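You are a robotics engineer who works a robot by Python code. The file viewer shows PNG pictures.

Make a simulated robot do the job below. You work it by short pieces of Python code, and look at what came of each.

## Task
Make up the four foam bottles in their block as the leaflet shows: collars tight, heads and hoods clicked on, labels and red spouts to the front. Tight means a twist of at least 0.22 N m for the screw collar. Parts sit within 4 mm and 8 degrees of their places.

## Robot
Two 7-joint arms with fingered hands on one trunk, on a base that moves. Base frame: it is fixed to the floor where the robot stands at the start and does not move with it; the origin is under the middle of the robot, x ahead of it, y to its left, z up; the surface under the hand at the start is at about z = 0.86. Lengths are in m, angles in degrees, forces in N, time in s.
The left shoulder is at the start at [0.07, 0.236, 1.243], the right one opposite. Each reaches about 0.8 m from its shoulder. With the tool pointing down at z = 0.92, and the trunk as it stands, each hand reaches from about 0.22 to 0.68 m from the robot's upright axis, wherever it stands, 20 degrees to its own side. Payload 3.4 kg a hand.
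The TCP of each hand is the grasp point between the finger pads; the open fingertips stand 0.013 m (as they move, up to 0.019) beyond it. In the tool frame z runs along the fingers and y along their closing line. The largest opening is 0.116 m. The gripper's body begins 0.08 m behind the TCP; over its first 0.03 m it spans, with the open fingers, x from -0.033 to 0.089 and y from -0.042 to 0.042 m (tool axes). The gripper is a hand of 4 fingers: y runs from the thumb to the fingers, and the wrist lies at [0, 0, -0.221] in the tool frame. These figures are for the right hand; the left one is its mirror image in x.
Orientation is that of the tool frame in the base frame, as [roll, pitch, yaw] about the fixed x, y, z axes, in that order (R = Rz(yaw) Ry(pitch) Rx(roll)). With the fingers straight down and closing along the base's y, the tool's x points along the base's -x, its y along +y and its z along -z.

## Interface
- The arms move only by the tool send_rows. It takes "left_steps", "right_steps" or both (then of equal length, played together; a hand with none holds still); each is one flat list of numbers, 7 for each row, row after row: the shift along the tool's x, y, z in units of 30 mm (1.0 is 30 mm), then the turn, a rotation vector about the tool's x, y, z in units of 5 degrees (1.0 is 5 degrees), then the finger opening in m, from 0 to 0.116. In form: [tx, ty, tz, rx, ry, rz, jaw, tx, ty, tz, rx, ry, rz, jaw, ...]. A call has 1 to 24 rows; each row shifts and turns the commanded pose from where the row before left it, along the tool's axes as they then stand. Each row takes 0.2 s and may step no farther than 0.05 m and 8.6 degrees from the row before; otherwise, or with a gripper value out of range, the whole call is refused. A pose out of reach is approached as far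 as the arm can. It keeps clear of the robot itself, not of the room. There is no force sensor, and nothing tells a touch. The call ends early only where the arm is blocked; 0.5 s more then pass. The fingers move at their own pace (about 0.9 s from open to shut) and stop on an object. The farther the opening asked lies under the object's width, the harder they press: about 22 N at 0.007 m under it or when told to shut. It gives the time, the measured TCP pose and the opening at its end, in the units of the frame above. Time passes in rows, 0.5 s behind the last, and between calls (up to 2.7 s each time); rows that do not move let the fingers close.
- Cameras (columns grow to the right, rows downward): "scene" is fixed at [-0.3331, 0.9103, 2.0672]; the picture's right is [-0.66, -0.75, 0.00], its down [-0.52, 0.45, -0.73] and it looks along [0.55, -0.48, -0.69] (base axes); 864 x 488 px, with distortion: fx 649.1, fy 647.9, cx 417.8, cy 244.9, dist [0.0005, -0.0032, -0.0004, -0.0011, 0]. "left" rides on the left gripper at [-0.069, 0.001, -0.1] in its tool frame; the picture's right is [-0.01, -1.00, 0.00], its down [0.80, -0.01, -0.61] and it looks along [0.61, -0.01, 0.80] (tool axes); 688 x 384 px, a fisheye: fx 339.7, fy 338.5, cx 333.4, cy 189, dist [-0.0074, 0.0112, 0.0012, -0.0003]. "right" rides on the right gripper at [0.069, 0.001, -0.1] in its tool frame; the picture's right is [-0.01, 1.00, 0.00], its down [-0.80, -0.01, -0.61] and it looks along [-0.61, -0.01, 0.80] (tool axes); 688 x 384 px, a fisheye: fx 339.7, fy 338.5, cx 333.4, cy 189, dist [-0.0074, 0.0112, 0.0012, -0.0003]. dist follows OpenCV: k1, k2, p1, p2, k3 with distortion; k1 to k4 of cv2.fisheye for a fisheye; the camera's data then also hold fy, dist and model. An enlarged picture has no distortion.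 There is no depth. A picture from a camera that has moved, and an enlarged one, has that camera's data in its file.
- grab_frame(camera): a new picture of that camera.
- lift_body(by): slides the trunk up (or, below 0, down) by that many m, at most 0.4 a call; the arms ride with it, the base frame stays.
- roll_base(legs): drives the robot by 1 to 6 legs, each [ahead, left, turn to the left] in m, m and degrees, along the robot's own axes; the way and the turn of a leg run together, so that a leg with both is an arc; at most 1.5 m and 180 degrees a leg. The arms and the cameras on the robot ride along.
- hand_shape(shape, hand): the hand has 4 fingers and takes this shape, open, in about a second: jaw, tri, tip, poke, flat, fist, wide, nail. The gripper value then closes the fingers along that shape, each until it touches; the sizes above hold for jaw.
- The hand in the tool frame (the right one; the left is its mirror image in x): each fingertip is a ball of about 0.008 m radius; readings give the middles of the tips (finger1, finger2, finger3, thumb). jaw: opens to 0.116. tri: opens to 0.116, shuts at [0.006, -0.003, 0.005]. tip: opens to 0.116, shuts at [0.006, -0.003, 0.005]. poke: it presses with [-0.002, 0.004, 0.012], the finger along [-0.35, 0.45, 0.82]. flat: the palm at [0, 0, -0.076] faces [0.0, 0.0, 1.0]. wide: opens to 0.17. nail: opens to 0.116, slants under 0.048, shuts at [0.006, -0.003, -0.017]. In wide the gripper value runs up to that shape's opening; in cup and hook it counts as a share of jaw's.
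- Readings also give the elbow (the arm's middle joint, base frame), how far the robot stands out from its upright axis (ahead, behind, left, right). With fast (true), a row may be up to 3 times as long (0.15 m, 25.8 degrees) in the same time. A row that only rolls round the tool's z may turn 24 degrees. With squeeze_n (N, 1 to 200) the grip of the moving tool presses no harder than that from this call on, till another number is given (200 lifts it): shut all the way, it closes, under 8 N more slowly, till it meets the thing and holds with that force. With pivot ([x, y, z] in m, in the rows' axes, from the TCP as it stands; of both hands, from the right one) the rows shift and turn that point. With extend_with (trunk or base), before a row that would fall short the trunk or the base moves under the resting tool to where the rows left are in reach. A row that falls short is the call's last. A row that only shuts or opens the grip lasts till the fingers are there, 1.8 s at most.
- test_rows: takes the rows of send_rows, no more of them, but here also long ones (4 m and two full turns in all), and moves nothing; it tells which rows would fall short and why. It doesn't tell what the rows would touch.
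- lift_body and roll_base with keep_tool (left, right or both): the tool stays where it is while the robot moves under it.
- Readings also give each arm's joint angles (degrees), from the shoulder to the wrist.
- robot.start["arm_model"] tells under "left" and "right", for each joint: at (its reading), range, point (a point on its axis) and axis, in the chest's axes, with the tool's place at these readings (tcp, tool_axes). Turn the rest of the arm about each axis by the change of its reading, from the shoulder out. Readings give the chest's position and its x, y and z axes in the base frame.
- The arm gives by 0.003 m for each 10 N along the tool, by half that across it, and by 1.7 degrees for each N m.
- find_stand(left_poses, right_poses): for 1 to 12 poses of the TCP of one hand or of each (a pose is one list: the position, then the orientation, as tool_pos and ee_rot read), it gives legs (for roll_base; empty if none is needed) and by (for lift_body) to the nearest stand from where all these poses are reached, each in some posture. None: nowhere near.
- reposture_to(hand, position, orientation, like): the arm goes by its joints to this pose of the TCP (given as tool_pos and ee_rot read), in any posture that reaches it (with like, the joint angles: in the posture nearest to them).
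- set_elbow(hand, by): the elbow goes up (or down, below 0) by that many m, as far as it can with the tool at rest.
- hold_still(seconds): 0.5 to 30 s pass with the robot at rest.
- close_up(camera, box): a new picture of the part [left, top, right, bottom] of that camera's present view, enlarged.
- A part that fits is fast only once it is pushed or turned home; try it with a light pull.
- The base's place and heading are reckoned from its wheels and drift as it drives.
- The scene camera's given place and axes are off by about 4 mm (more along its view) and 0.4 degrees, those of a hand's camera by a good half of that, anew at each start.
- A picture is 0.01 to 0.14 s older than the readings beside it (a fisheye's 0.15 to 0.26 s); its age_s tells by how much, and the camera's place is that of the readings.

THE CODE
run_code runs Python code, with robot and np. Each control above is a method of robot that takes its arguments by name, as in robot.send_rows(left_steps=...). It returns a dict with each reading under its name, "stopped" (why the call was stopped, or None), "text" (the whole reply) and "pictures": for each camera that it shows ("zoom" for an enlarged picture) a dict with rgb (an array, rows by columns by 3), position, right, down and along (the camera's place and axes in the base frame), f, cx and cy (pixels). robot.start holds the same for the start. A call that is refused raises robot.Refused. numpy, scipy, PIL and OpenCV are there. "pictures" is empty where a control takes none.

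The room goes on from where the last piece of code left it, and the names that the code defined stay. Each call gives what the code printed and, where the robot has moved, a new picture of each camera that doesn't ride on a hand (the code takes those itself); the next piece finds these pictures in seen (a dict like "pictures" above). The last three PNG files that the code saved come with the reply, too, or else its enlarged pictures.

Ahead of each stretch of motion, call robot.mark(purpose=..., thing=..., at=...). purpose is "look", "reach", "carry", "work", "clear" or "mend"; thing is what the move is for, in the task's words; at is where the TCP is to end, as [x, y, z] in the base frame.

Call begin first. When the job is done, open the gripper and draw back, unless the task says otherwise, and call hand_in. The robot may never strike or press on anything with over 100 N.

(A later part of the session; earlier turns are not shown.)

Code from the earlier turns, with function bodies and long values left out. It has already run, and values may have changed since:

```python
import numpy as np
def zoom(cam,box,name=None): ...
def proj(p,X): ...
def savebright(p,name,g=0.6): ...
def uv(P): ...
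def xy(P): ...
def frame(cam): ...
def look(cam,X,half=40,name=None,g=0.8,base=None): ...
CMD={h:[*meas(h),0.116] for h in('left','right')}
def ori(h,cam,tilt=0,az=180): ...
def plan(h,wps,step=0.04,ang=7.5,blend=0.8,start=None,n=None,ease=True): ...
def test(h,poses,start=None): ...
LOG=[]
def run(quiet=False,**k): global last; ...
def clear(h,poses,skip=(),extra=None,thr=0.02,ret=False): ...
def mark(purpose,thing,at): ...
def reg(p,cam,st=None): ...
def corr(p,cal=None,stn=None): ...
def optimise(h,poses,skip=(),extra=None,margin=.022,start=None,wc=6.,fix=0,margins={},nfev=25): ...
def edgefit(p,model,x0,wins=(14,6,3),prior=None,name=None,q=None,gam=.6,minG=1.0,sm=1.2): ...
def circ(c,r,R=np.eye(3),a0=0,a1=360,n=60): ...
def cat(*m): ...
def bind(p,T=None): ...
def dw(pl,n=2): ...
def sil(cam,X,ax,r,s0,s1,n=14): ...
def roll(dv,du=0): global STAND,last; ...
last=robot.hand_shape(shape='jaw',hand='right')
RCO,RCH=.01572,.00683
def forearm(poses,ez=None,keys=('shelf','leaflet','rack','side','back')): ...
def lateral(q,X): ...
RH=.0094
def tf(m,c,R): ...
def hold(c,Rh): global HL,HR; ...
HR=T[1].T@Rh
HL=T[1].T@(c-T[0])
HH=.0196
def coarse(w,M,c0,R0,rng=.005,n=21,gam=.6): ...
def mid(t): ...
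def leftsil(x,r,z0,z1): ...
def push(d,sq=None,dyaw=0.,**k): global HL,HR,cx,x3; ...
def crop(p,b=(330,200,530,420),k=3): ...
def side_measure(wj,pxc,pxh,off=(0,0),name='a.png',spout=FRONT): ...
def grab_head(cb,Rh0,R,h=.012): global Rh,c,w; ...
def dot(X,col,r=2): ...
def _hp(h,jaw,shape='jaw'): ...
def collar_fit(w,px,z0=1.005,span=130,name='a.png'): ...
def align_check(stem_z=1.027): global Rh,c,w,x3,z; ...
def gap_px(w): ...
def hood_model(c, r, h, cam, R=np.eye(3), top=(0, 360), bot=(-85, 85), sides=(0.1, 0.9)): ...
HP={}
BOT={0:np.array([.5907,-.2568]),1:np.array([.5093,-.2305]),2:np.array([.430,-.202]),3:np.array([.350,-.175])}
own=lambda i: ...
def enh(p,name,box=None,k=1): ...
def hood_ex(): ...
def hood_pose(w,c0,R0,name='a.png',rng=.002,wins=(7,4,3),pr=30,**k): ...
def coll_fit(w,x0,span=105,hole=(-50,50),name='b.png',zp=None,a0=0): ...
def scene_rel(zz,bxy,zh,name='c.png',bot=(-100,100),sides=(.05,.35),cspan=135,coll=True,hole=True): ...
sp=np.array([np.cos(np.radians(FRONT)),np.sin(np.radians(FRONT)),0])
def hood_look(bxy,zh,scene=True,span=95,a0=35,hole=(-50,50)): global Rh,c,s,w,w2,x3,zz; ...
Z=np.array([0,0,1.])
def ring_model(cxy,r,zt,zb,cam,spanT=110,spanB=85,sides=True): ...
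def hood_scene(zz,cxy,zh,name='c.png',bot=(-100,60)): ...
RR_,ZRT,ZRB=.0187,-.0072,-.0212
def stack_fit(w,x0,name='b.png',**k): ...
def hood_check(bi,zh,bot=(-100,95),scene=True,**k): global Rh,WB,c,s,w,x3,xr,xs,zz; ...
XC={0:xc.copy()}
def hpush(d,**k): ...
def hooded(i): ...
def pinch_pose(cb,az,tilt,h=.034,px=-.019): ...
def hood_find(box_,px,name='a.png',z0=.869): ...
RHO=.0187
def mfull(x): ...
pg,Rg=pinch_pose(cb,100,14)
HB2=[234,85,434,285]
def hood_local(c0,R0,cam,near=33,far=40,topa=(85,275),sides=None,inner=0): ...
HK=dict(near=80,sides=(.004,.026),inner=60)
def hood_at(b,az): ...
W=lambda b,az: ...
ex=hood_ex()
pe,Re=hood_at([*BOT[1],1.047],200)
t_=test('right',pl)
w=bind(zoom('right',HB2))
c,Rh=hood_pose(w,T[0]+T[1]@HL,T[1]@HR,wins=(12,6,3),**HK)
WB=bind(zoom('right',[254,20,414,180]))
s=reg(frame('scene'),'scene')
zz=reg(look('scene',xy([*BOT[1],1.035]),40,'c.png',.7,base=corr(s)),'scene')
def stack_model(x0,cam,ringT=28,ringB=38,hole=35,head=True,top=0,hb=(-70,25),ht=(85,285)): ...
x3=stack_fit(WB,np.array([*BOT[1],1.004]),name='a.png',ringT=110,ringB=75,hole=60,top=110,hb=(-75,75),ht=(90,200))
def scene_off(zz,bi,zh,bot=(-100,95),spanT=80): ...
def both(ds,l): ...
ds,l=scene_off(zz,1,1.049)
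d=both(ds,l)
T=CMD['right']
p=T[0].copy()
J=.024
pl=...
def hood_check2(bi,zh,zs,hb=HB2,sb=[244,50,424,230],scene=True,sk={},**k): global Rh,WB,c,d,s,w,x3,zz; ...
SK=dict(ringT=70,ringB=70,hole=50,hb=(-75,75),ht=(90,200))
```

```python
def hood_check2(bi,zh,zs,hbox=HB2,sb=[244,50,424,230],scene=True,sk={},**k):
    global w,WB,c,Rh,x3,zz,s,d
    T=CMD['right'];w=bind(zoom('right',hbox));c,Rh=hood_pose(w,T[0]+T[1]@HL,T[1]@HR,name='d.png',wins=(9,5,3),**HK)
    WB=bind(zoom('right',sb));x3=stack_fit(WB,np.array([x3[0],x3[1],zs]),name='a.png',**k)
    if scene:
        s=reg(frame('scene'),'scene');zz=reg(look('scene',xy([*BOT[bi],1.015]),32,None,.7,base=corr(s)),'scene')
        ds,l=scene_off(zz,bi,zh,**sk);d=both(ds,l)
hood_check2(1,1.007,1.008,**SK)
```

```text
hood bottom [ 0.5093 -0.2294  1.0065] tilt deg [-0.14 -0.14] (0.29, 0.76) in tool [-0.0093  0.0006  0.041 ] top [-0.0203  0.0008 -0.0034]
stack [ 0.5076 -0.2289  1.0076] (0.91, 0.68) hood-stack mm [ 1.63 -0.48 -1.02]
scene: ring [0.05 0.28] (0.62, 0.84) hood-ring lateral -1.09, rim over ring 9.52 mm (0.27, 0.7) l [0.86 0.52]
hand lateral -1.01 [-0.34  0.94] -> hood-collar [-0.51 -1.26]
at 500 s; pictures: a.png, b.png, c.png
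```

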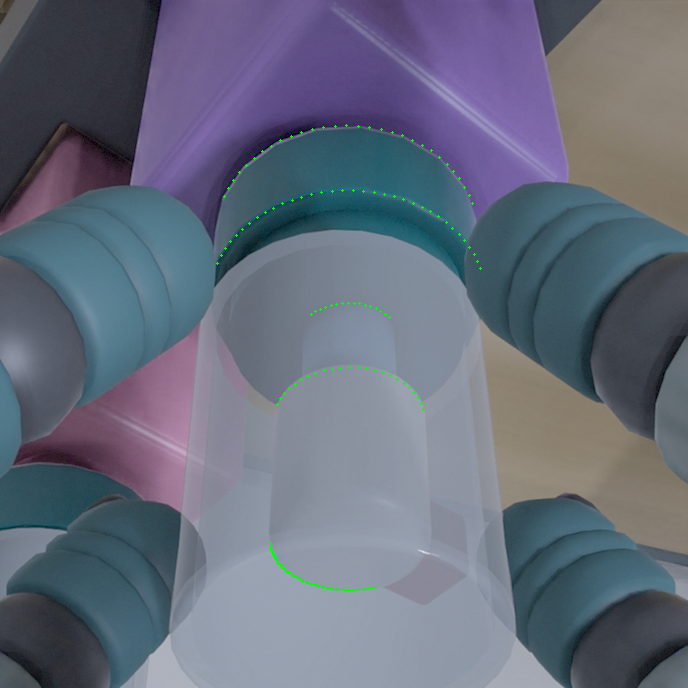

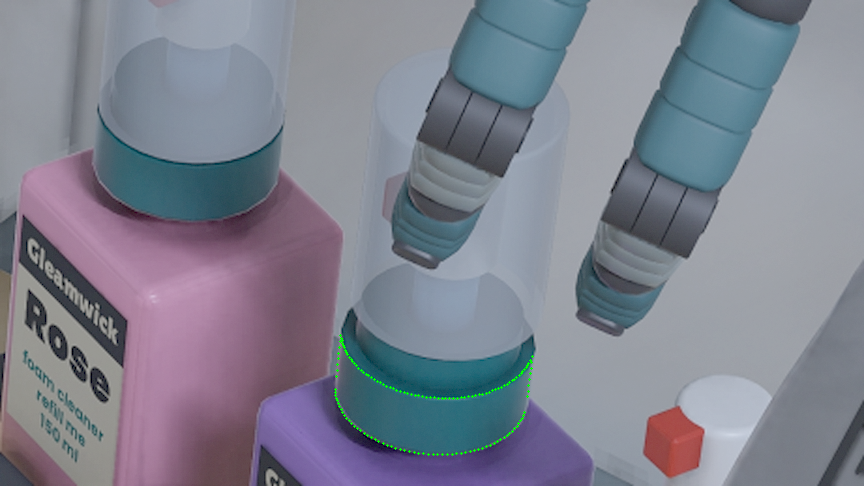

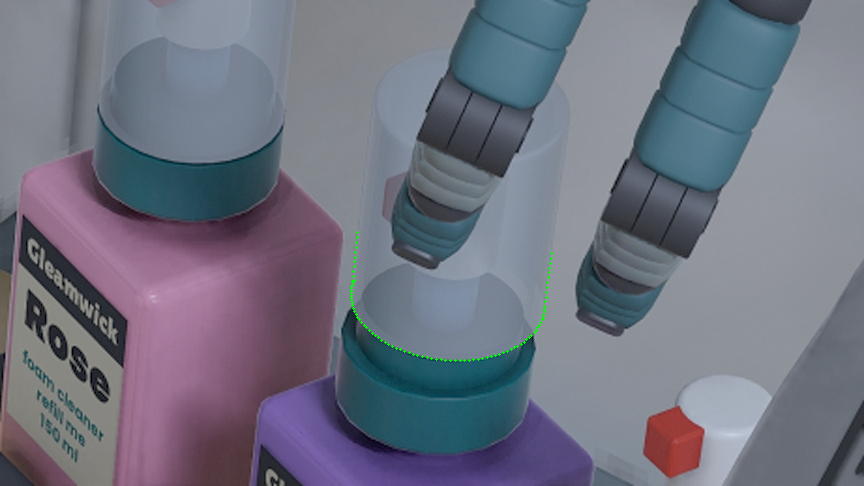

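```python
T=CMD['right'];p=T[0].copy()
run(right=dw([(p-.85*d+[0,0,-.0008],T[1],J)],2))
hood_check2(1,1.0065,1.007,**SK)
```

```text
right t 500.9 pos [ 0.4926 -0.2367  1.042 ] err mm [ 0.5 -1.1 -1.2] rot err [-0.1  -0.13 -0.19] open 0.0252 
  q [86.5, 88.0, -83.8, 92.4, 94.3, -79.2, -106.2] elbow [ 0.134 -0.249  1.245] chest z 1.2438 stopped None
hood bottom [ 0.5096 -0.2283  1.0061] tilt deg [-0.28 -0.28] (0.27, 0.76) in tool [-0.0094  0.0006  0.0406] top [-0.0201  0.0008 -0.0038]
stack [ 0.5076 -0.2283  1.0075] (1.0, 0.67) hood-stack mm [ 2.02 -0.01 -1.43]
scene: ring [0.08 0.37] (0.6, 0.83) hood-ring lateral -0.55, rim over ring 8.80 mm (0.29, 0.73) l [0.86 0.52]
hand lateral -0.70 [-0.34  0.94] -> hood-collar [-0.16 -0.8 ]
at 501 s; pictures: scene, a.png, b.png, c.png
```

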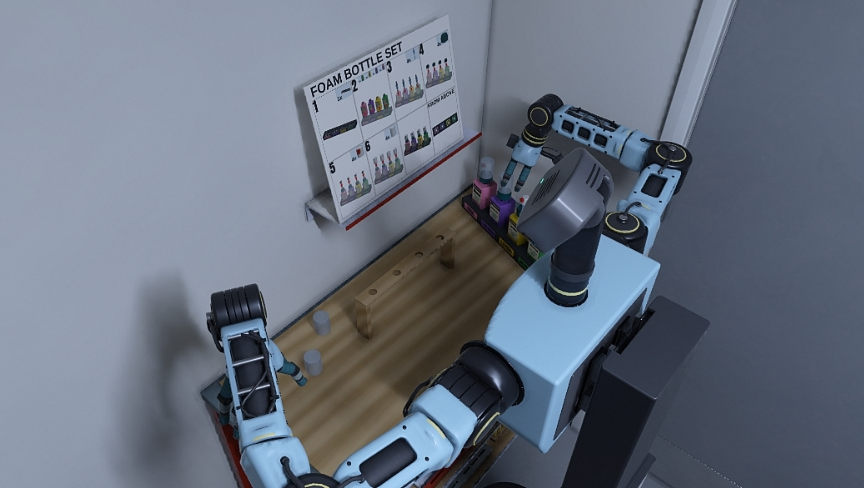

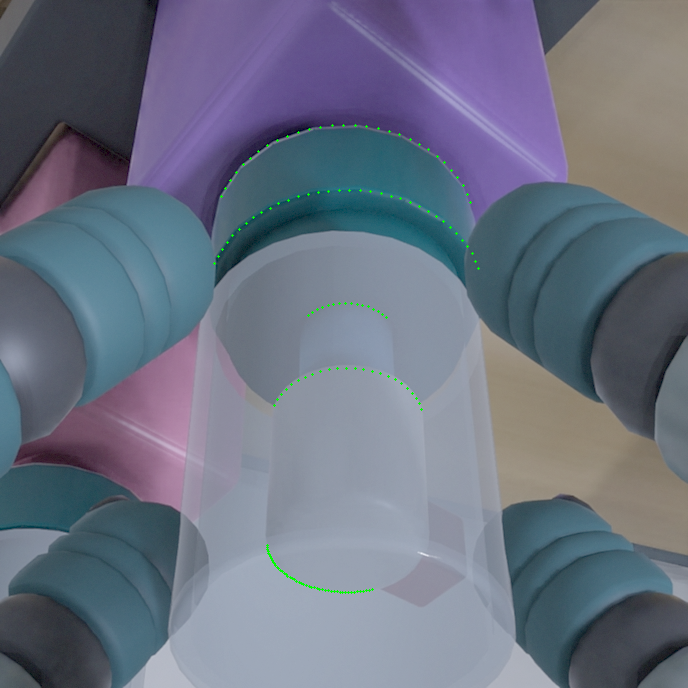

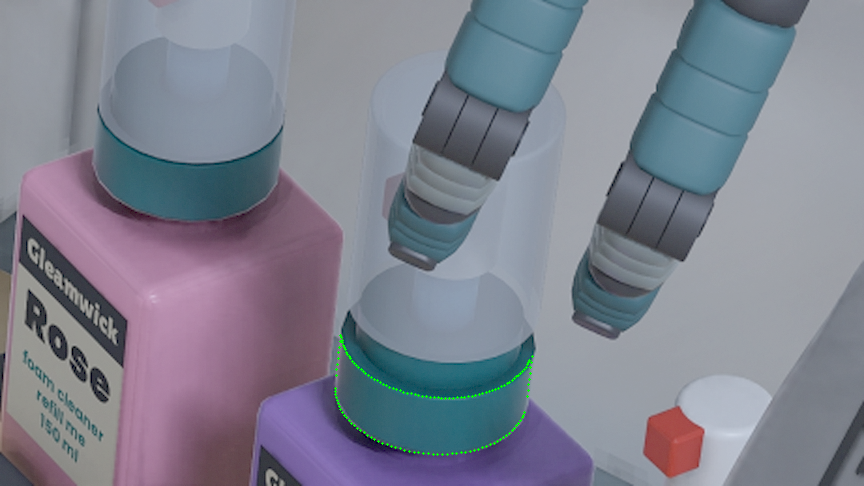

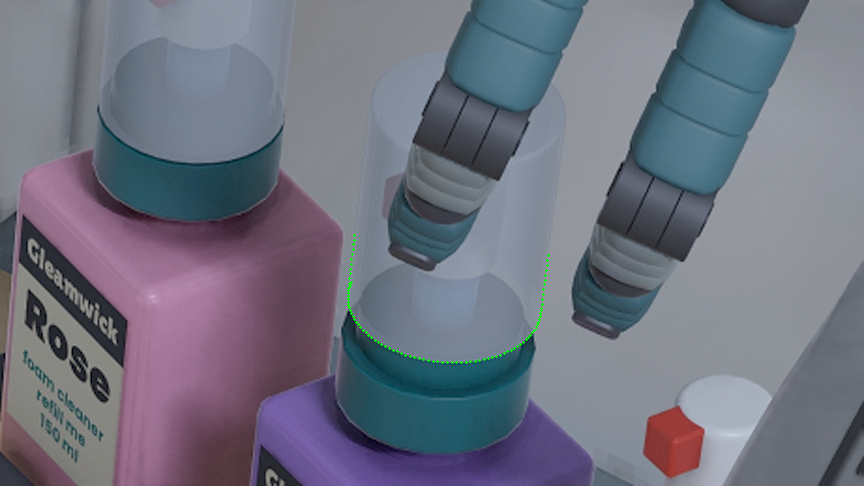

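```python
T=CMD['right'];p=T[0]-.9*d
mark('work','hood on lavender bottle',p+[0,0,-.009])
run(right=dw([(p+[0,0,-.0003],T[1],J),(p+[0,0,-.0025],T[1],J),(p+[0,0,-.005],T[1],J)],2))
hood_check2(1,1.002,1.006,**SK)
```

```text
right t 502.1 pos [ 0.4918 -0.235   1.0406] err mm [-0.5 -0.1  2.4] rot err [-0.06 -0.23 -0.19] open 0.0252 
  q [86.1, 88.1, -83.9, 92.9, 94.2, -78.5, -105.9] elbow [ 0.136 -0.25   1.241] chest z 1.2439 stopped None
hood bottom [ 0.5095 -0.2282  1.0015] tilt deg [-0.63  0.33] (0.34, 0.76) in tool [-0.0091  0.0001  0.0401] top [-0.0197  0.0008 -0.0043]
stack [ 0.5077 -0.2298  1.0045] (0.85, 0.66) hood-stack mm [ 1.83  1.6  -3.02]
scene: ring [-0.03  0.3 ] (0.61, 0.83) hood-ring lateral 0.05, rim over ring 5.71 mm (0.35, 0.79) l [0.86 0.52]
hand lateral 0.88 [-0.34  0.94] -> hood-collar [-0.42  0.79]
at 502 s; pictures: scene, a.png, b.png, c.png
```

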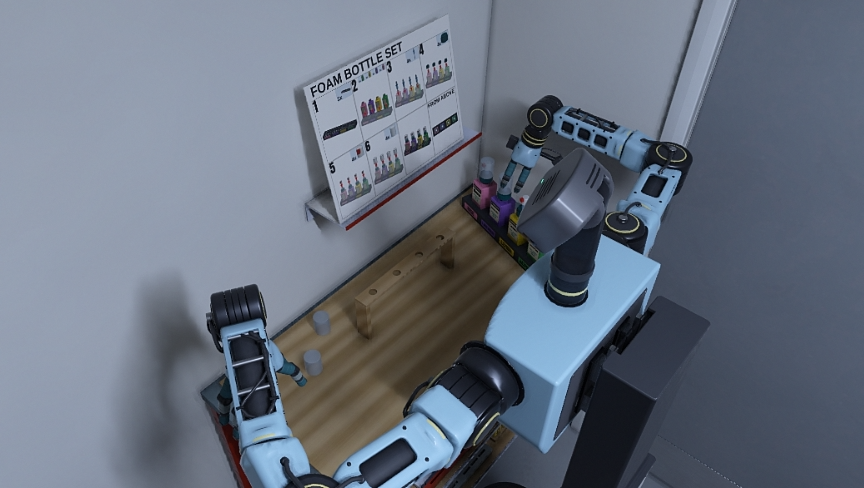

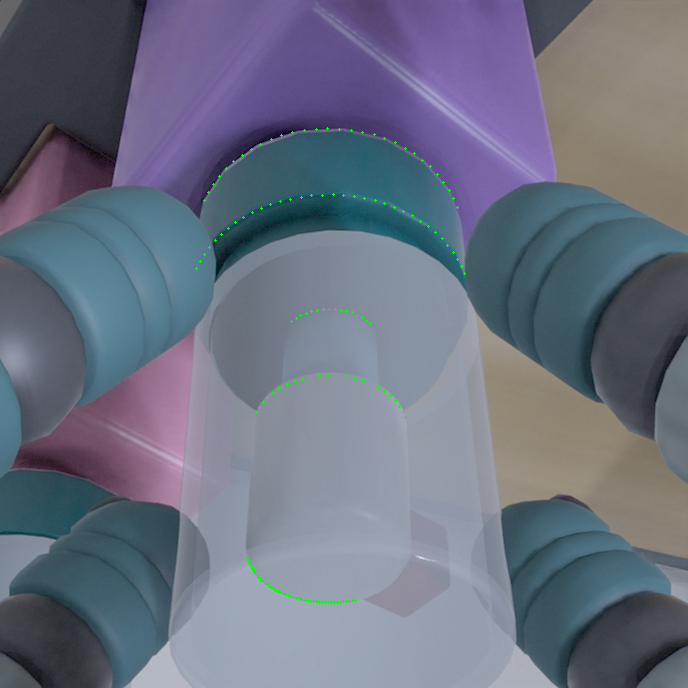

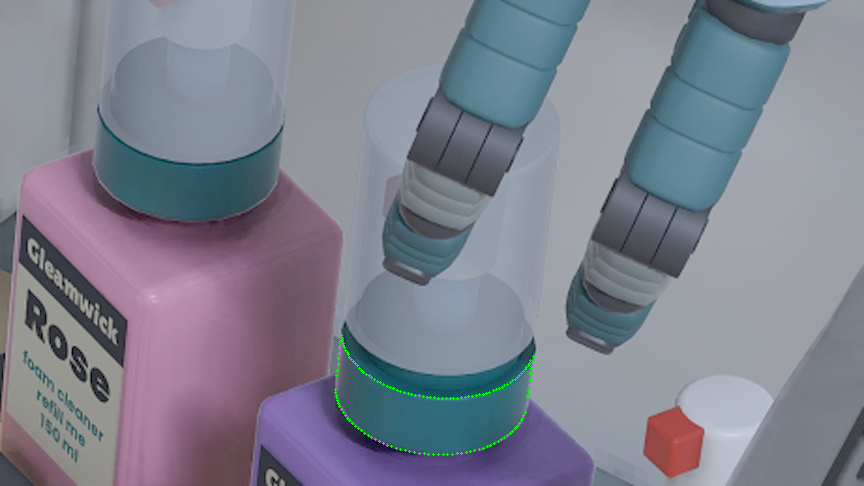

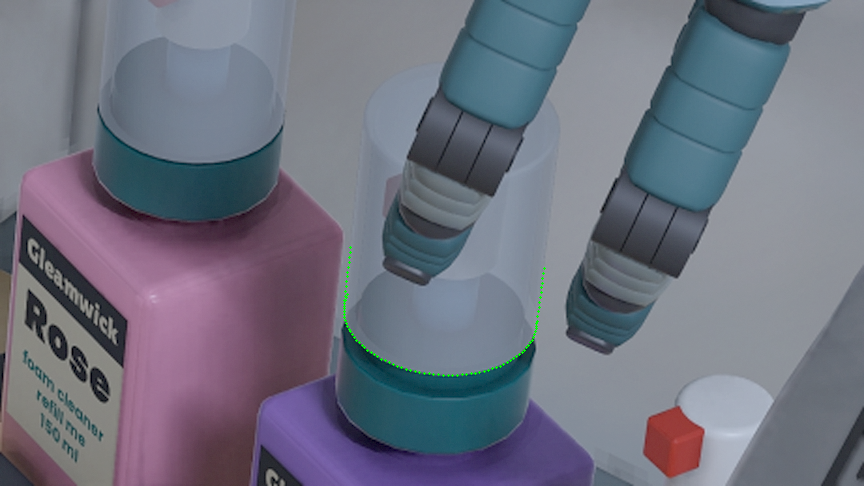

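```python
T=CMD['right'];p=T[0]-1.0*d
run(right=dw([(T[0]-.5*d+[0,0,.0015],T[1],J),(p+[0,0,.0015],T[1],J),(p+[0,0,0],T[1],J),(p+[0,0,-.0015],T[1],J)],2))
hood_check2(1,1.001,1.005,**SK)
```

```text
right t 503.9 pos [ 0.4926 -0.2361  1.0369] err mm [-0.1 -0.4  0.2] rot err [ 0.08 -0.07 -0.24] open 0.0249 
  q [85.9, 87.9, -84.0, 92.5, 94.2, -78.3, -106.1] elbow [ 0.135 -0.251  1.242] chest z 1.2438 stopped None
hood bottom [ 0.5098 -0.2288  0.9996] tilt deg [ 0.21 -0.1 ] (0.22, 0.78) in tool [-0.0089  0.0003  0.0404] top [-0.0201  0.0005 -0.0039]
stack [ 0.5076 -0.2297  1.0059] (1.08, 0.63) hood-stack mm [ 2.28  0.84 -6.26]
scene: ring [0.08 0.36] (0.63, 0.84) hood-ring lateral 0.24, rim over ring 3.57 mm (0.33, 0.76) l [0.86 0.52]
hand lateral 0.01 [-0.34  0.94] -> hood-collar [0.23 0.1 ]
at 504 s; pictures: scene, a.png, b.png, c.png
```

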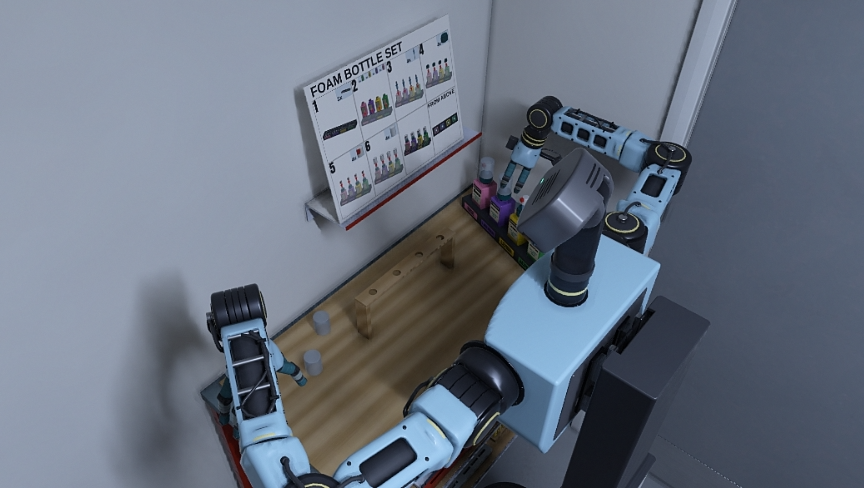

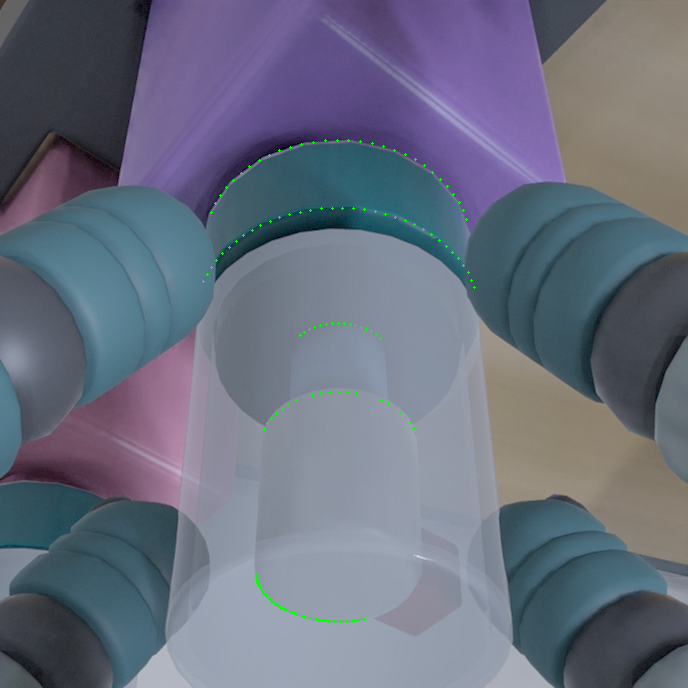

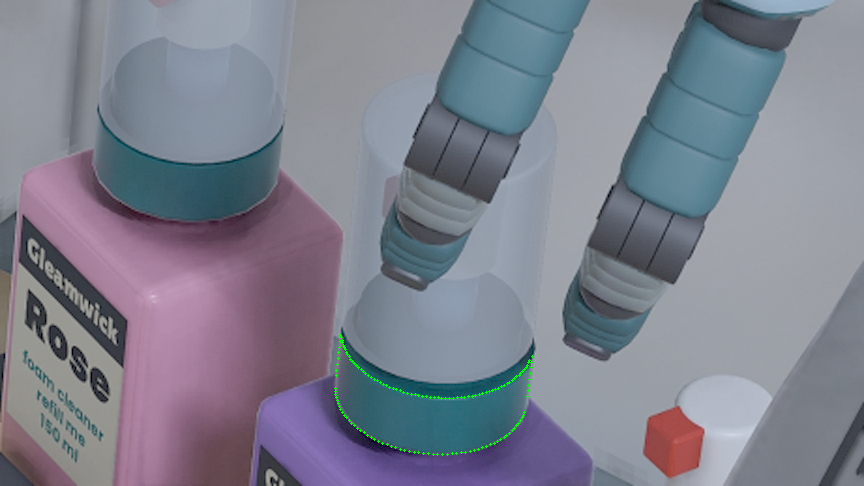

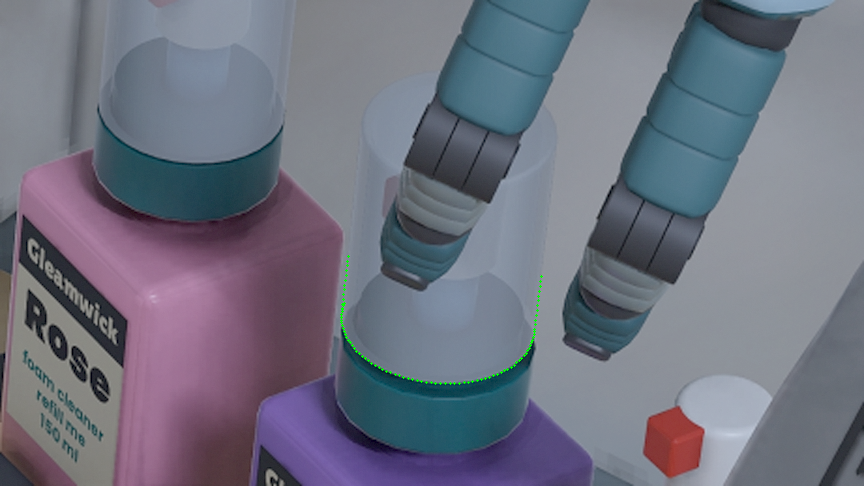

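```python
def hpush(d,**k):
    T=CMD['right'];n=int(np.ceil(abs(d)/.003));run(right=dw([(T[0]+[0,0,-d*(i+1)/n],T[1],T[2]) for i in range(n)],2),**k)
hpush(.009)
hood_check2(1,.998,1.002,**SK)
```

```text
right t 505.1 pos [ 0.4938 -0.236   1.0334] err mm [ 1.  -0.3  5.7] rot err [ 0.01 -0.73 -0.31] open 0.025 
  q [85.1, 88.1, -84.2, 92.7, 94.1, -76.8, -106.1] elbow [ 0.134 -0.249  1.244] chest z 1.2431 stopped None
hood bottom [ 0.51   -0.2291  0.9916] tilt deg [-0.6  -0.18] (0.33, 0.78) in tool [-0.0092 -0.      0.0396] top [-0.0198  0.0003 -0.0049]
stack [ 0.5085 -0.2295  1.0003] (0.7, 0.75) hood-stack mm [ 1.48  0.38 -8.73]
scene: ring [0.36 0.63] (0.59, 0.67) hood-ring lateral -0.14, rim over ring 0.09 mm (0.39, 0.76) l [0.86 0.52]
hand lateral -0.14 [-0.34  0.94] -> hood-collar [-0.06 -0.17]
at 505 s; pictures: scene, a.png, b.png, c.png
```

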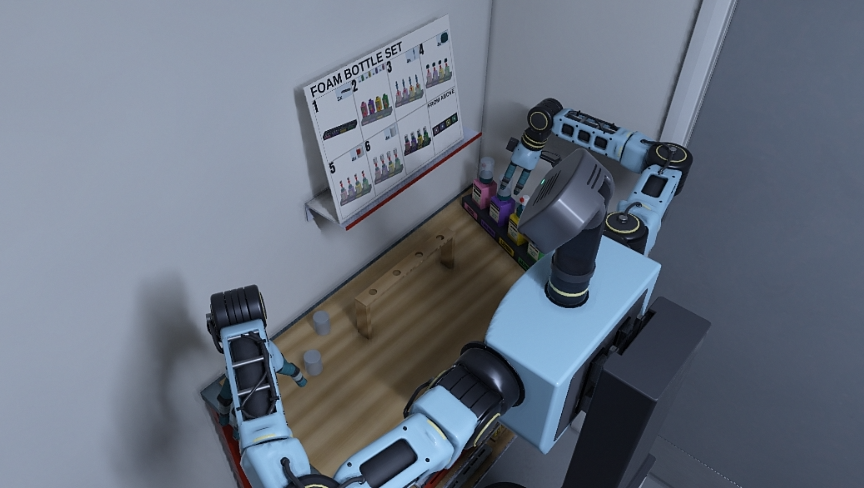

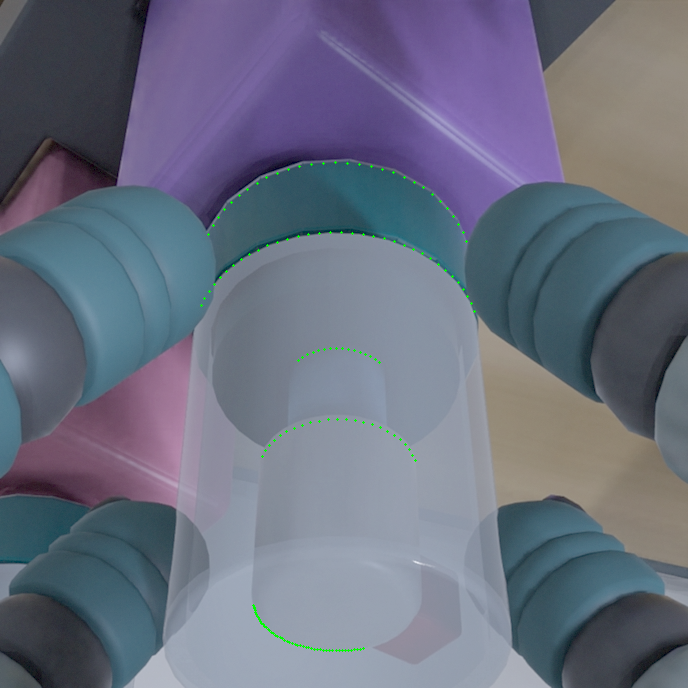

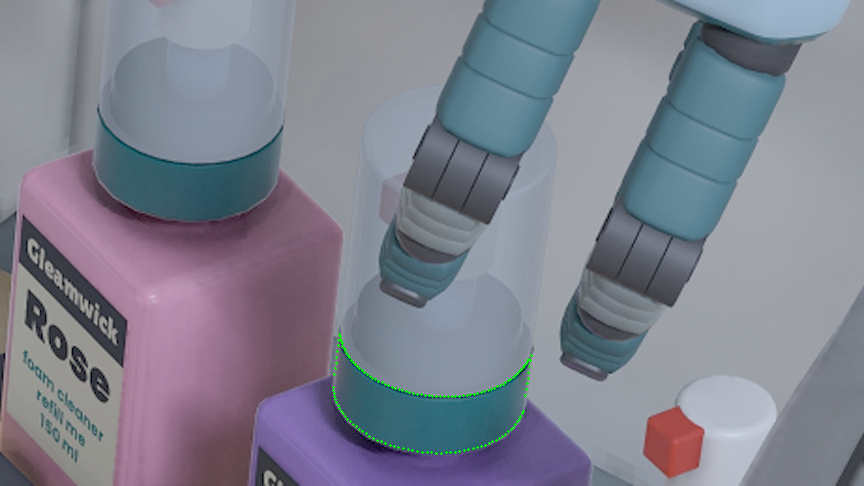

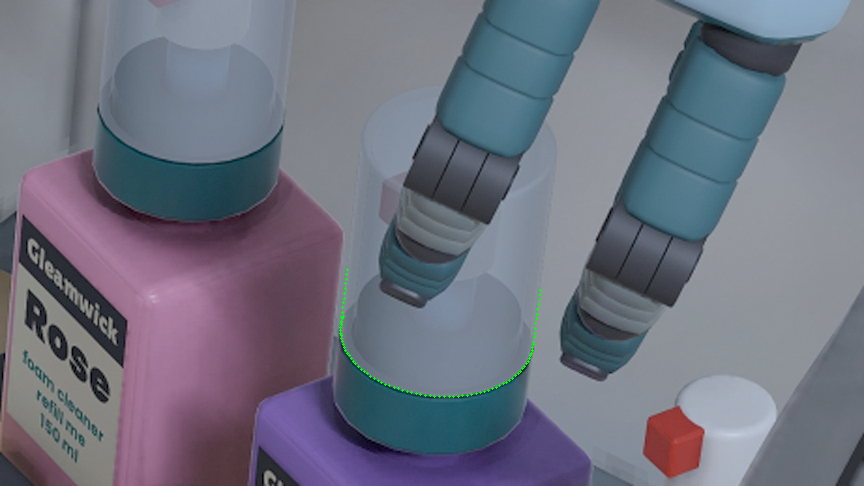

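```python
hpush(-.0105)
hood_check2(1,.998,1.009,**SK)
```

```text
right t 506.4 pos [ 0.4943 -0.2358  1.0373] err mm [ 1.6 -0.2 -0.9] rot err [-0.04 -0.01 -0.06] open 0.0249 
  q [85.5, 87.6, -83.5, 92.3, 94.1, -78.4, -106.0] elbow [ 0.137 -0.249  1.245] chest z 1.2435 stopped None
hood bottom [ 0.5098 -0.229   1.0013] tilt deg [ 0.13 -0.06] (0.3, 0.79) in tool [-0.0088  0.0001  0.0403] top [-0.02    0.0004 -0.004 ]
stack [ 0.5082 -0.2294  1.0103] (0.72, 0.72) hood-stack mm [ 1.58  0.42 -9.03]
scene: ring [1.75 4.36] (0.78, 0.66) hood-ring lateral 0.07, rim over ring 0.15 mm (0.3, 0.89) l [0.86 0.52]
hand lateral -0.14 [-0.34  0.94] -> hood-collar [ 0.15 -0.1 ]
at 506 s; pictures: scene, a.png, b.png, c.png
```

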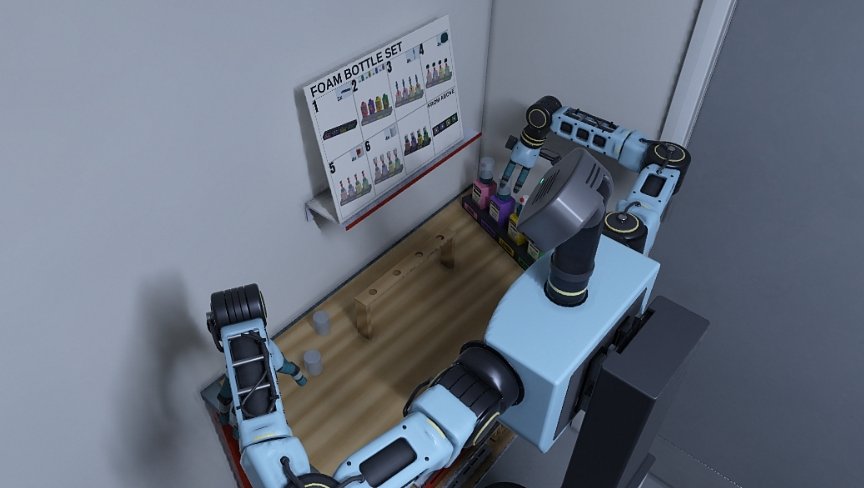

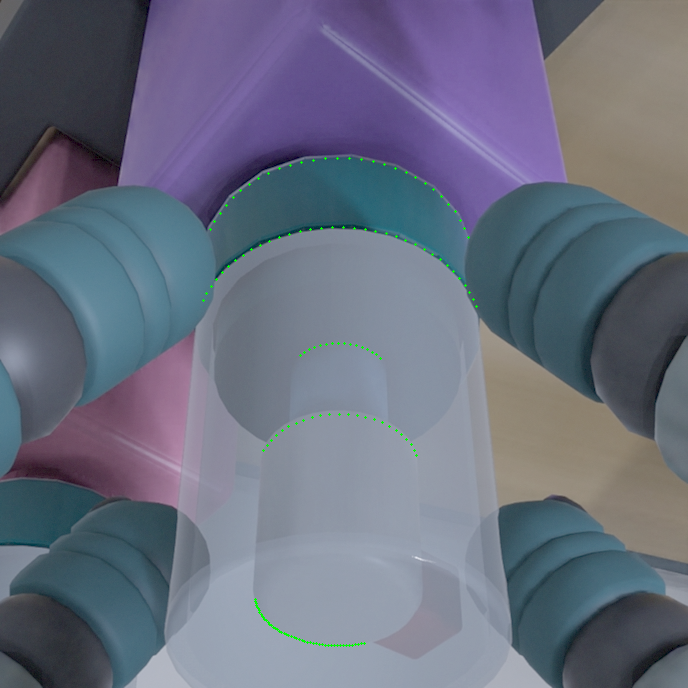

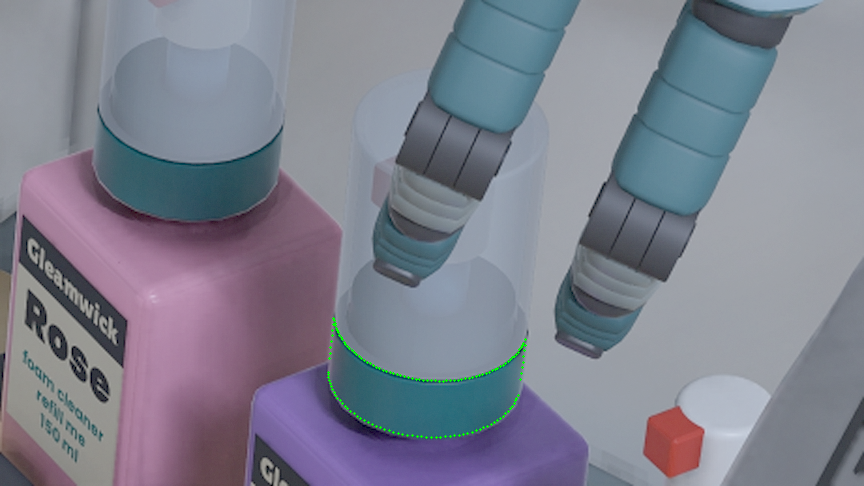

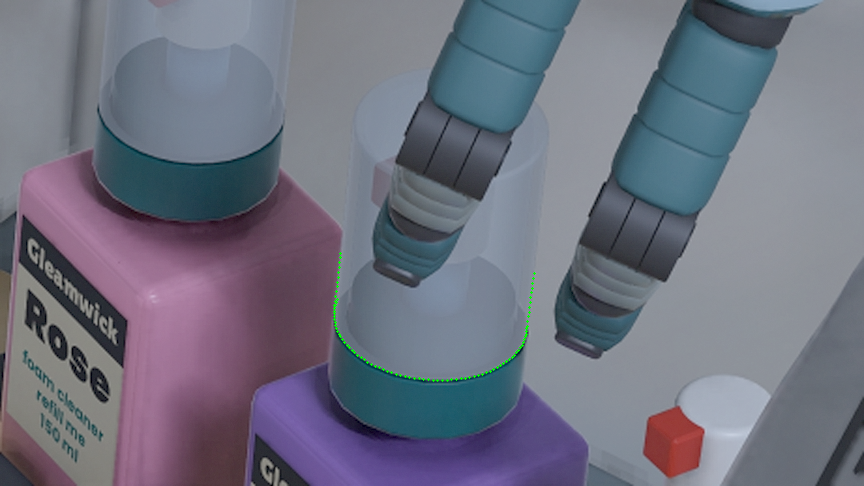

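```python
st=[]
for L in LOG:
    b=L[1]['robot x, y, heading'];v=tuple(np.round([*uv([b[0],b[1],0])[:2],b[2]],2))
    if not st or np.abs(np.array(v)-st[-1][1]).max()>.03: st.append((L[1]['t'],np.array(v)))
print(st)
hooded(1)
print(uv(np.array([-0.3331,0.9103,2.0672])))
for k in('hood2','hood3'): print(k,HP[k])
savebright(frame('left'),'a.png',.7)
```

```text
[(6.2, array([0.03, 0.21, 8.4 ])), (26.0, array([0.03, 0.42, 8.7 ])), (64.0, array([0.03, 0.42, 8.6 ])), (69.7, array([0.03, 0.42, 8.7 ])), (133.5, array([0.03, 0.24, 8.1 ])), (272.1, array([0.03, 0.43, 7.7 ])), (323.4, array([0.03, 0.68, 7.5 ])), (335.8, array([0.03, 0.26, 7.3 ]))]
[-0.2032  0.9478  2.0672]
hood2 [0.5435 0.4296 0.0186 0.0469]
hood3 [0.6128 0.3391 0.0187 0.0471]
at 506 s; pictures: a.png
```

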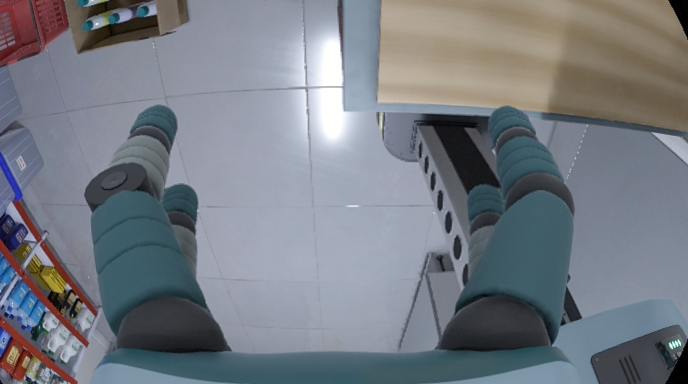

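```python
T=CMD['right'];R0=T[1];p0=T[0]+[-.0012,-.0003,-.0045]
rel=[(T[0]+[-.0008,-.0002,-.0025],R0,J),(p0,R0,J),(p0,R0,.054)]
pl=plan('right',[(p0+[-.008,-.002,.04],R0,.054,.02),([.455,-.19,1.105],ori('right',190,14,190),.054),([.44,-.12,1.11],ori('right',178,14,178),.054)],start=rel[-1],step=.04)
clear('right',pl,thr=.03);t_=test('right',rel+pl);assert t_.startswith('every'),t_
mark('clear','hood on lavender bottle',pl[-1][0])
run(right=rel+pl)
mark('reach','hood',[.60,.35,.905])
roll(.19)
s=reg(frame('scene'),'scene')
zz=reg(look('scene',xy([.47,-.215,.98]),75,'b.png',.7,base=corr(s)),'scene')
```

```text
clear: {'in2': (0.0194, 0, [0.019, 0.035, 0.005]), 'in1': (0.022, 0, [-0.019, -0.035, 0.005]), 'coll2': (0.0254, 0, [0.019, 0.035, 0.005]), 'top2': (0.0096, 0, [0.019, 0.039, -0.008]), 'top1': (0.0021, 0, [-0.019, -0.035, 0.005])}
right t 510.8 pos [ 0.4399 -0.1196  1.1066] err mm [-0.1  0.4 -3.4] rot err [-0.1  -0.2  -0.33] open 0.0538 
  q [89.2, 91.4, -73.6, 123.1, 90.5, -91.1, -56.5] elbow [ 0.12  -0.252  1.252] chest z 1.2435 stopped None
base [0.0341 0.452  0.    ] 7.9 None
right t 512.9 pos [0.4411 0.0738 1.1082] err mm [0. 0. 0.] rot err [0. 0. 0.] open 0.0538 
  q [89.2, 91.3, -73.6, 122.9, 90.7, -91.2, -56.6] elbow [ 0.123 -0.062  1.256] chest z 1.2422 stopped None
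at 513 s; pictures: scene, b.png
```

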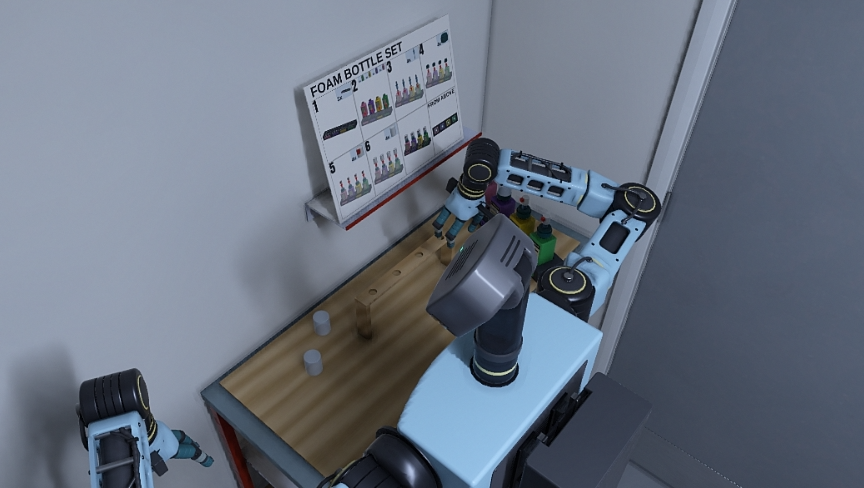

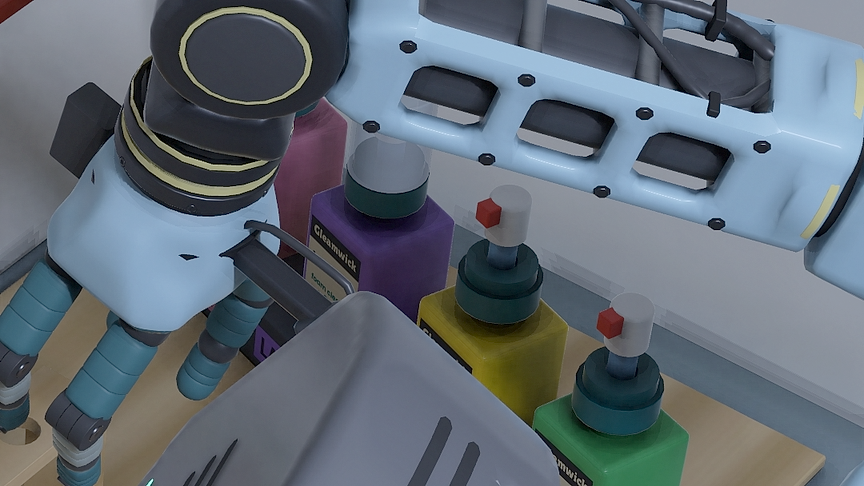

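```python
for bi in(2,3):
    z_=reg(look('scene',xy([*BOT[bi],1.01]),36,None,.7,base=corr(s)),'scene');q=corr(z_);cam=uv(q['position']);c0=np.array([*(BOT[bi]-[.003,-.001]),1.005]);az=np.degrees(np.arctan2(*(cam-c0)[1::-1]))
    Mc=cat(circ([0,0,0],RCO,a0=az-135,a1=az+135,n=90),circ([0,0,0],RCH,a0=az-80,a1=az+80,n=30))
    XC[bi],ql=edgefit(z_,lambda x:tf(Mc,np.array([x[0],x[1],1.005]),np.eye(3)),coarse(z_,Mc,c0,np.eye(3),.005,41,gam=.5)[:2],wins=(6,4,3),gam=.5,name='c%d.png'%bi,minG=.3);print(XC[bi],ql)
    side_measure(z_,proj(q,xy([*XC[bi],1.005]))[0],None,name='d.png')
cb3=np.array([.613,.340,.868])
for az,tilt in[(130,14),(130,22),(150,18),(150,25),(170,20),(170,28),(110,18)]:
    p,R=pinch_pose(cb3,az,tilt);ps=[(p+R@[0,0,-k],R,.054) for k in(.06,.03,0)];print(az,tilt,p.round(3),end=' ');clear('right',ps,skip=('hood3',),thr=.035);forearm(ps,ez=1.2,keys=('shelf','rack','leaflet'))
```

```text
[ 0.4254 -0.2   ] (0.42, 0.82)
collar [ 0.4179 -0.1862  1.0179] (0.19, 0.82)
head free [ 0.4178 -0.1847  1.0338] (0.72, 0.78) [-0.1295  1.5789 15.8998]
coaxial: head over collar [ 0.57  0.31 14.74]
red iou 0.8 az 70.7
[ 0.3457 -0.1729] (0.57, 0.79)
collar [ 0.3393 -0.1598  1.0176] (0.21, 0.82)
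head free [ 0.3421 -0.1645  1.0277] (0.57, 0.83) [ 2.8122 -4.7534 10.0622]
coaxial: head over collar [ 0.39  0.19 14.7 ]
red iou 0.84 az 70.7
130 14 [0.6   0.355 0.902] clear: {'table': (0.0154, 2, [0.019, -0.035, 0.005]), 'rack': (0.0215, 1, [-0.019, -0.051, -0.045]), 'legL': (0.0203, 2, [-0.019, -0.051, -0.045])}
forearm {'shelf': (0.018, 2), 'rack': (0.116, 2), 'leaflet': (0.046, 1)} 
 qmin [  81.   12. -102.   65.   69.  -90.   16.] qmax [ 82.  15. -89.  71.  75. -78.  17.] end [  82.   12. -102.   65.   75.  -78.   16.]
130 22 [0.601 0.354 0.899] clear: {'table': (0.0104, 2, [0.019, -0.035, 0.005]), 'rack': (0.0266, 1, [-0.019, -0.051, -0.045]), 'legL': (0.0218, 2, [-0.019, -0.051, -0.045]), 'hood2': (0.0346, 2, [0.075, 0.0, -0.103])}
forearm {'shelf': (0.04, 2), 'rack': (0.115, 2), 'leaflet': (0.07, 2)} 
 qmin [  81.   10. -106.   67.   63.  -92.   23.] qmax [ 83.  12. -93.  74.  69. -79.  23.] end [  83.   10. -106.   67.   69.  -79.   23.]
150 18 [0.596 0.349 0.901] clear: {'table': (0.0129, 2, [0.019, -0.035, 0.005]), 'rack': (0.0142, 1, [-0.019, -0.051, -0.045]), 'legL': (0.0149, 1, [-0.019, -0.051, -0.045]), 'hood2': (0.0258, 2, [0.019, 0.047, -0.032])}
forearm {'shelf': (0.029, 2), 'rack': (0.106, 2), 'leaflet': (0.058, 1)} 
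 qmin [  81.   19. -103.   76.   64.  -86.    4.] qmax [ 82.  22. -91.  84.  68. -74.   5.] end [  82.   19. -103.   76.   68.  -74.    4.]
150 25 [0.597 0.349 0.898] clear: {'table': (0.0086, 2, [0.019, -0.035, 0.005]), 'rack': (0.0124, 1, [-0.019, -0.051, -0.045]), 'legL': (0.0125, 1, [-0.019, -0.051, -0.045]), 'hood2': (0.0214, 1, [0.019, 0.039, -0.008])}
forearm {'shelf': (0.048, 2), 'rack': (0.102, 2), 'leaflet': (0.079, 2)} 
 qmin [  81.   18. -106.   80.   57.  -86.   12.] qmax [ 83.  21. -95.  89.  60. -74.  12.] end [  83.   18. -106.   80.   60.  -74.   12.]
170 20 [0.594 0.343 0.9  ] clear: {'table': (0.0116, 2, [0.019, -0.035, 0.005]), 'rack': (-0.0018, 0, [0.019, -0.051, -0.045]), 'legL': (-0.004, 1, [0.019, -0.051, -0.045]), 'hood2': (0.0126, 2, [0.019, 0.047, -0.032])}
forearm {'shelf': (0.032, 2), 'rack': (0.097, 2), 'leaflet': (0.062, 2)} 
 qmin [  80.   26. -103.   85.   62.  -79.  -12.] qmax [ 82.  30. -92.  94.  64. -67. -12.] end [  82.   26. -103.   85.   64.  -67.  -12.]
170 28 [0.595 0.343 0.897] clear: {'table': (0.0069, 2, [0.019, -0.035, 0.005]), 'rack': (-0.0002, 0, [0.019, -0.051, -0.045]), 'legL': (-0.0038, 2, [0.019, -0.051, -0.045]), 'hood2': (0.0066, 2, [0.019, 0.051, -0.045])}
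forearm {'shelf': (0.056, 2), 'rack': (0.089, 2), 'leaflet': (0.087, 2)} 
 qmin [  81.   27. -107.   90.   52.  -78.   -3.] qmax [ 82.  32. -97. 102.  53. -66.  -2.] end [  82.   27. -107.   90.   53.  -66.   -2.]
110 18 [0.606 0.358 0.901] clear: {'back': (0.029, 2, [-0.019, 0.051, -0.045]), 'table': (0.0129, 2, [0.019, -0.035, 0.005]), 'legL': (0.0348, 2, [-0.019, -0.051, -0.045]), 'hood2': (0.0331, 1, [0.019, -0.039, -0.008])}
forearm {'shelf': (0.031, 2), 'rack': (0.125, 2), 'leaflet': (0.059, 1)} 
 qmin [  81.    3. -106.   51.   68.  -94.   32.] qmax [ 83.   4. -90.  57.  79. -82.  33.] end [  83.    3. -106.   51.   79.  -82.   32.]
at 513 s; pictures: c3.png, d.png, b.png
```

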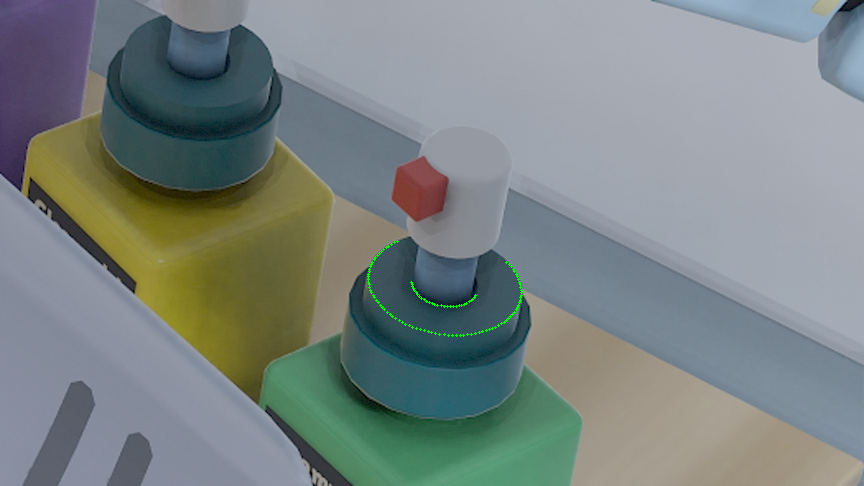

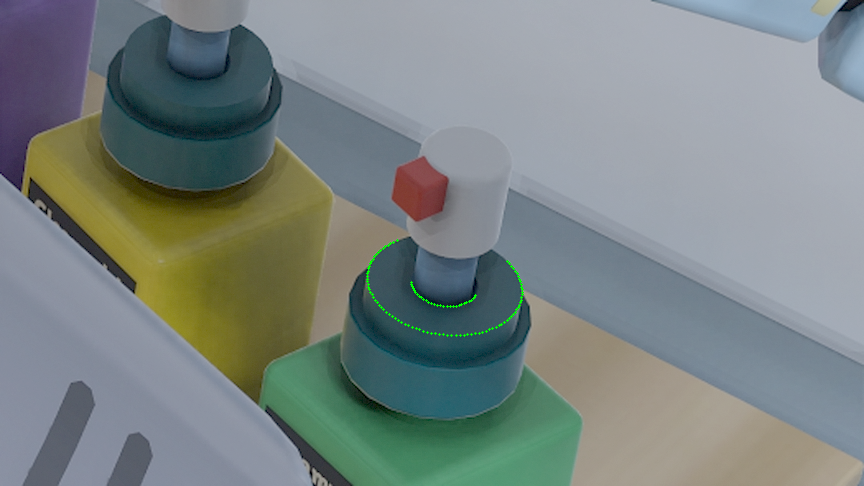

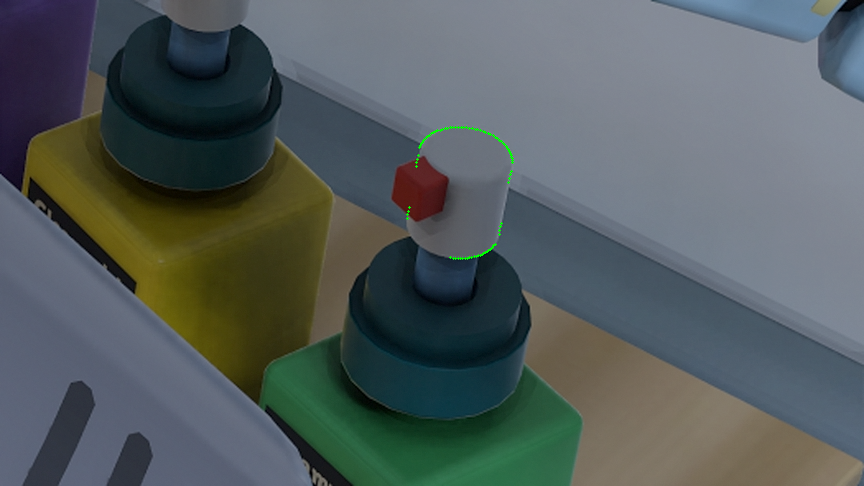

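```python
pg,Rg=pinch_pose(cb3,122,20,h=.035);pa=pg+Rg@[0,0,-.058]
pl=plan('right',[([.45,.25,1.075],ori('right',148,16,148),.054),([.515,.365,1.03],ori('right',126,20,126),.054),(pa,Rg,.054,.03)],step=.045)
pl=optimise('right',pl,margin=.03);clear('right',pl,thr=.04);forearm(pl,ez=1.24,keys=('shelf','rack','leaflet'))
t_=test('right',pl);assert t_.startswith('every'),t_
mark('reach','hood',pg)
run(right=dw(pl,2))
FR=frame('right');savebright(FR,'a.png',.7)
```

```text
max step 0.044 7.3 rows 12
clear: {'rack': (0.033, 9, [-0.019, -0.035, 0.005]), 'legL': (0.0331, 9, [-0.019, -0.035, 0.005]), 'hood3': (0.0372, 11, [-0.019, 0.035, 0.005])}
forearm {'shelf': (0.045, 11), 'rack': (0.17, 11), 'leaflet': (0.07, 11)} 
 qmin [  58.    7. -108.   67.   74. -103.  -47.] qmax [ 91.  86. -42. 129.  87. -84.  36.] end [  91.    7. -108.   67.   80.  -84.   29.]
right t 516.7 pos [0.5925 0.3708 0.9557] err mm [ 0.3 -2.2  0.4] rot err [0.17 0.11 0.09] open 0.0539 
  q [81.7, 10.8, -92.4, 69.6, 66.0, -92.5, 27.6] elbow [0.368 0.189 1.202] chest z 1.2437 stopped None
at 517 s; pictures: scene, a.png
```

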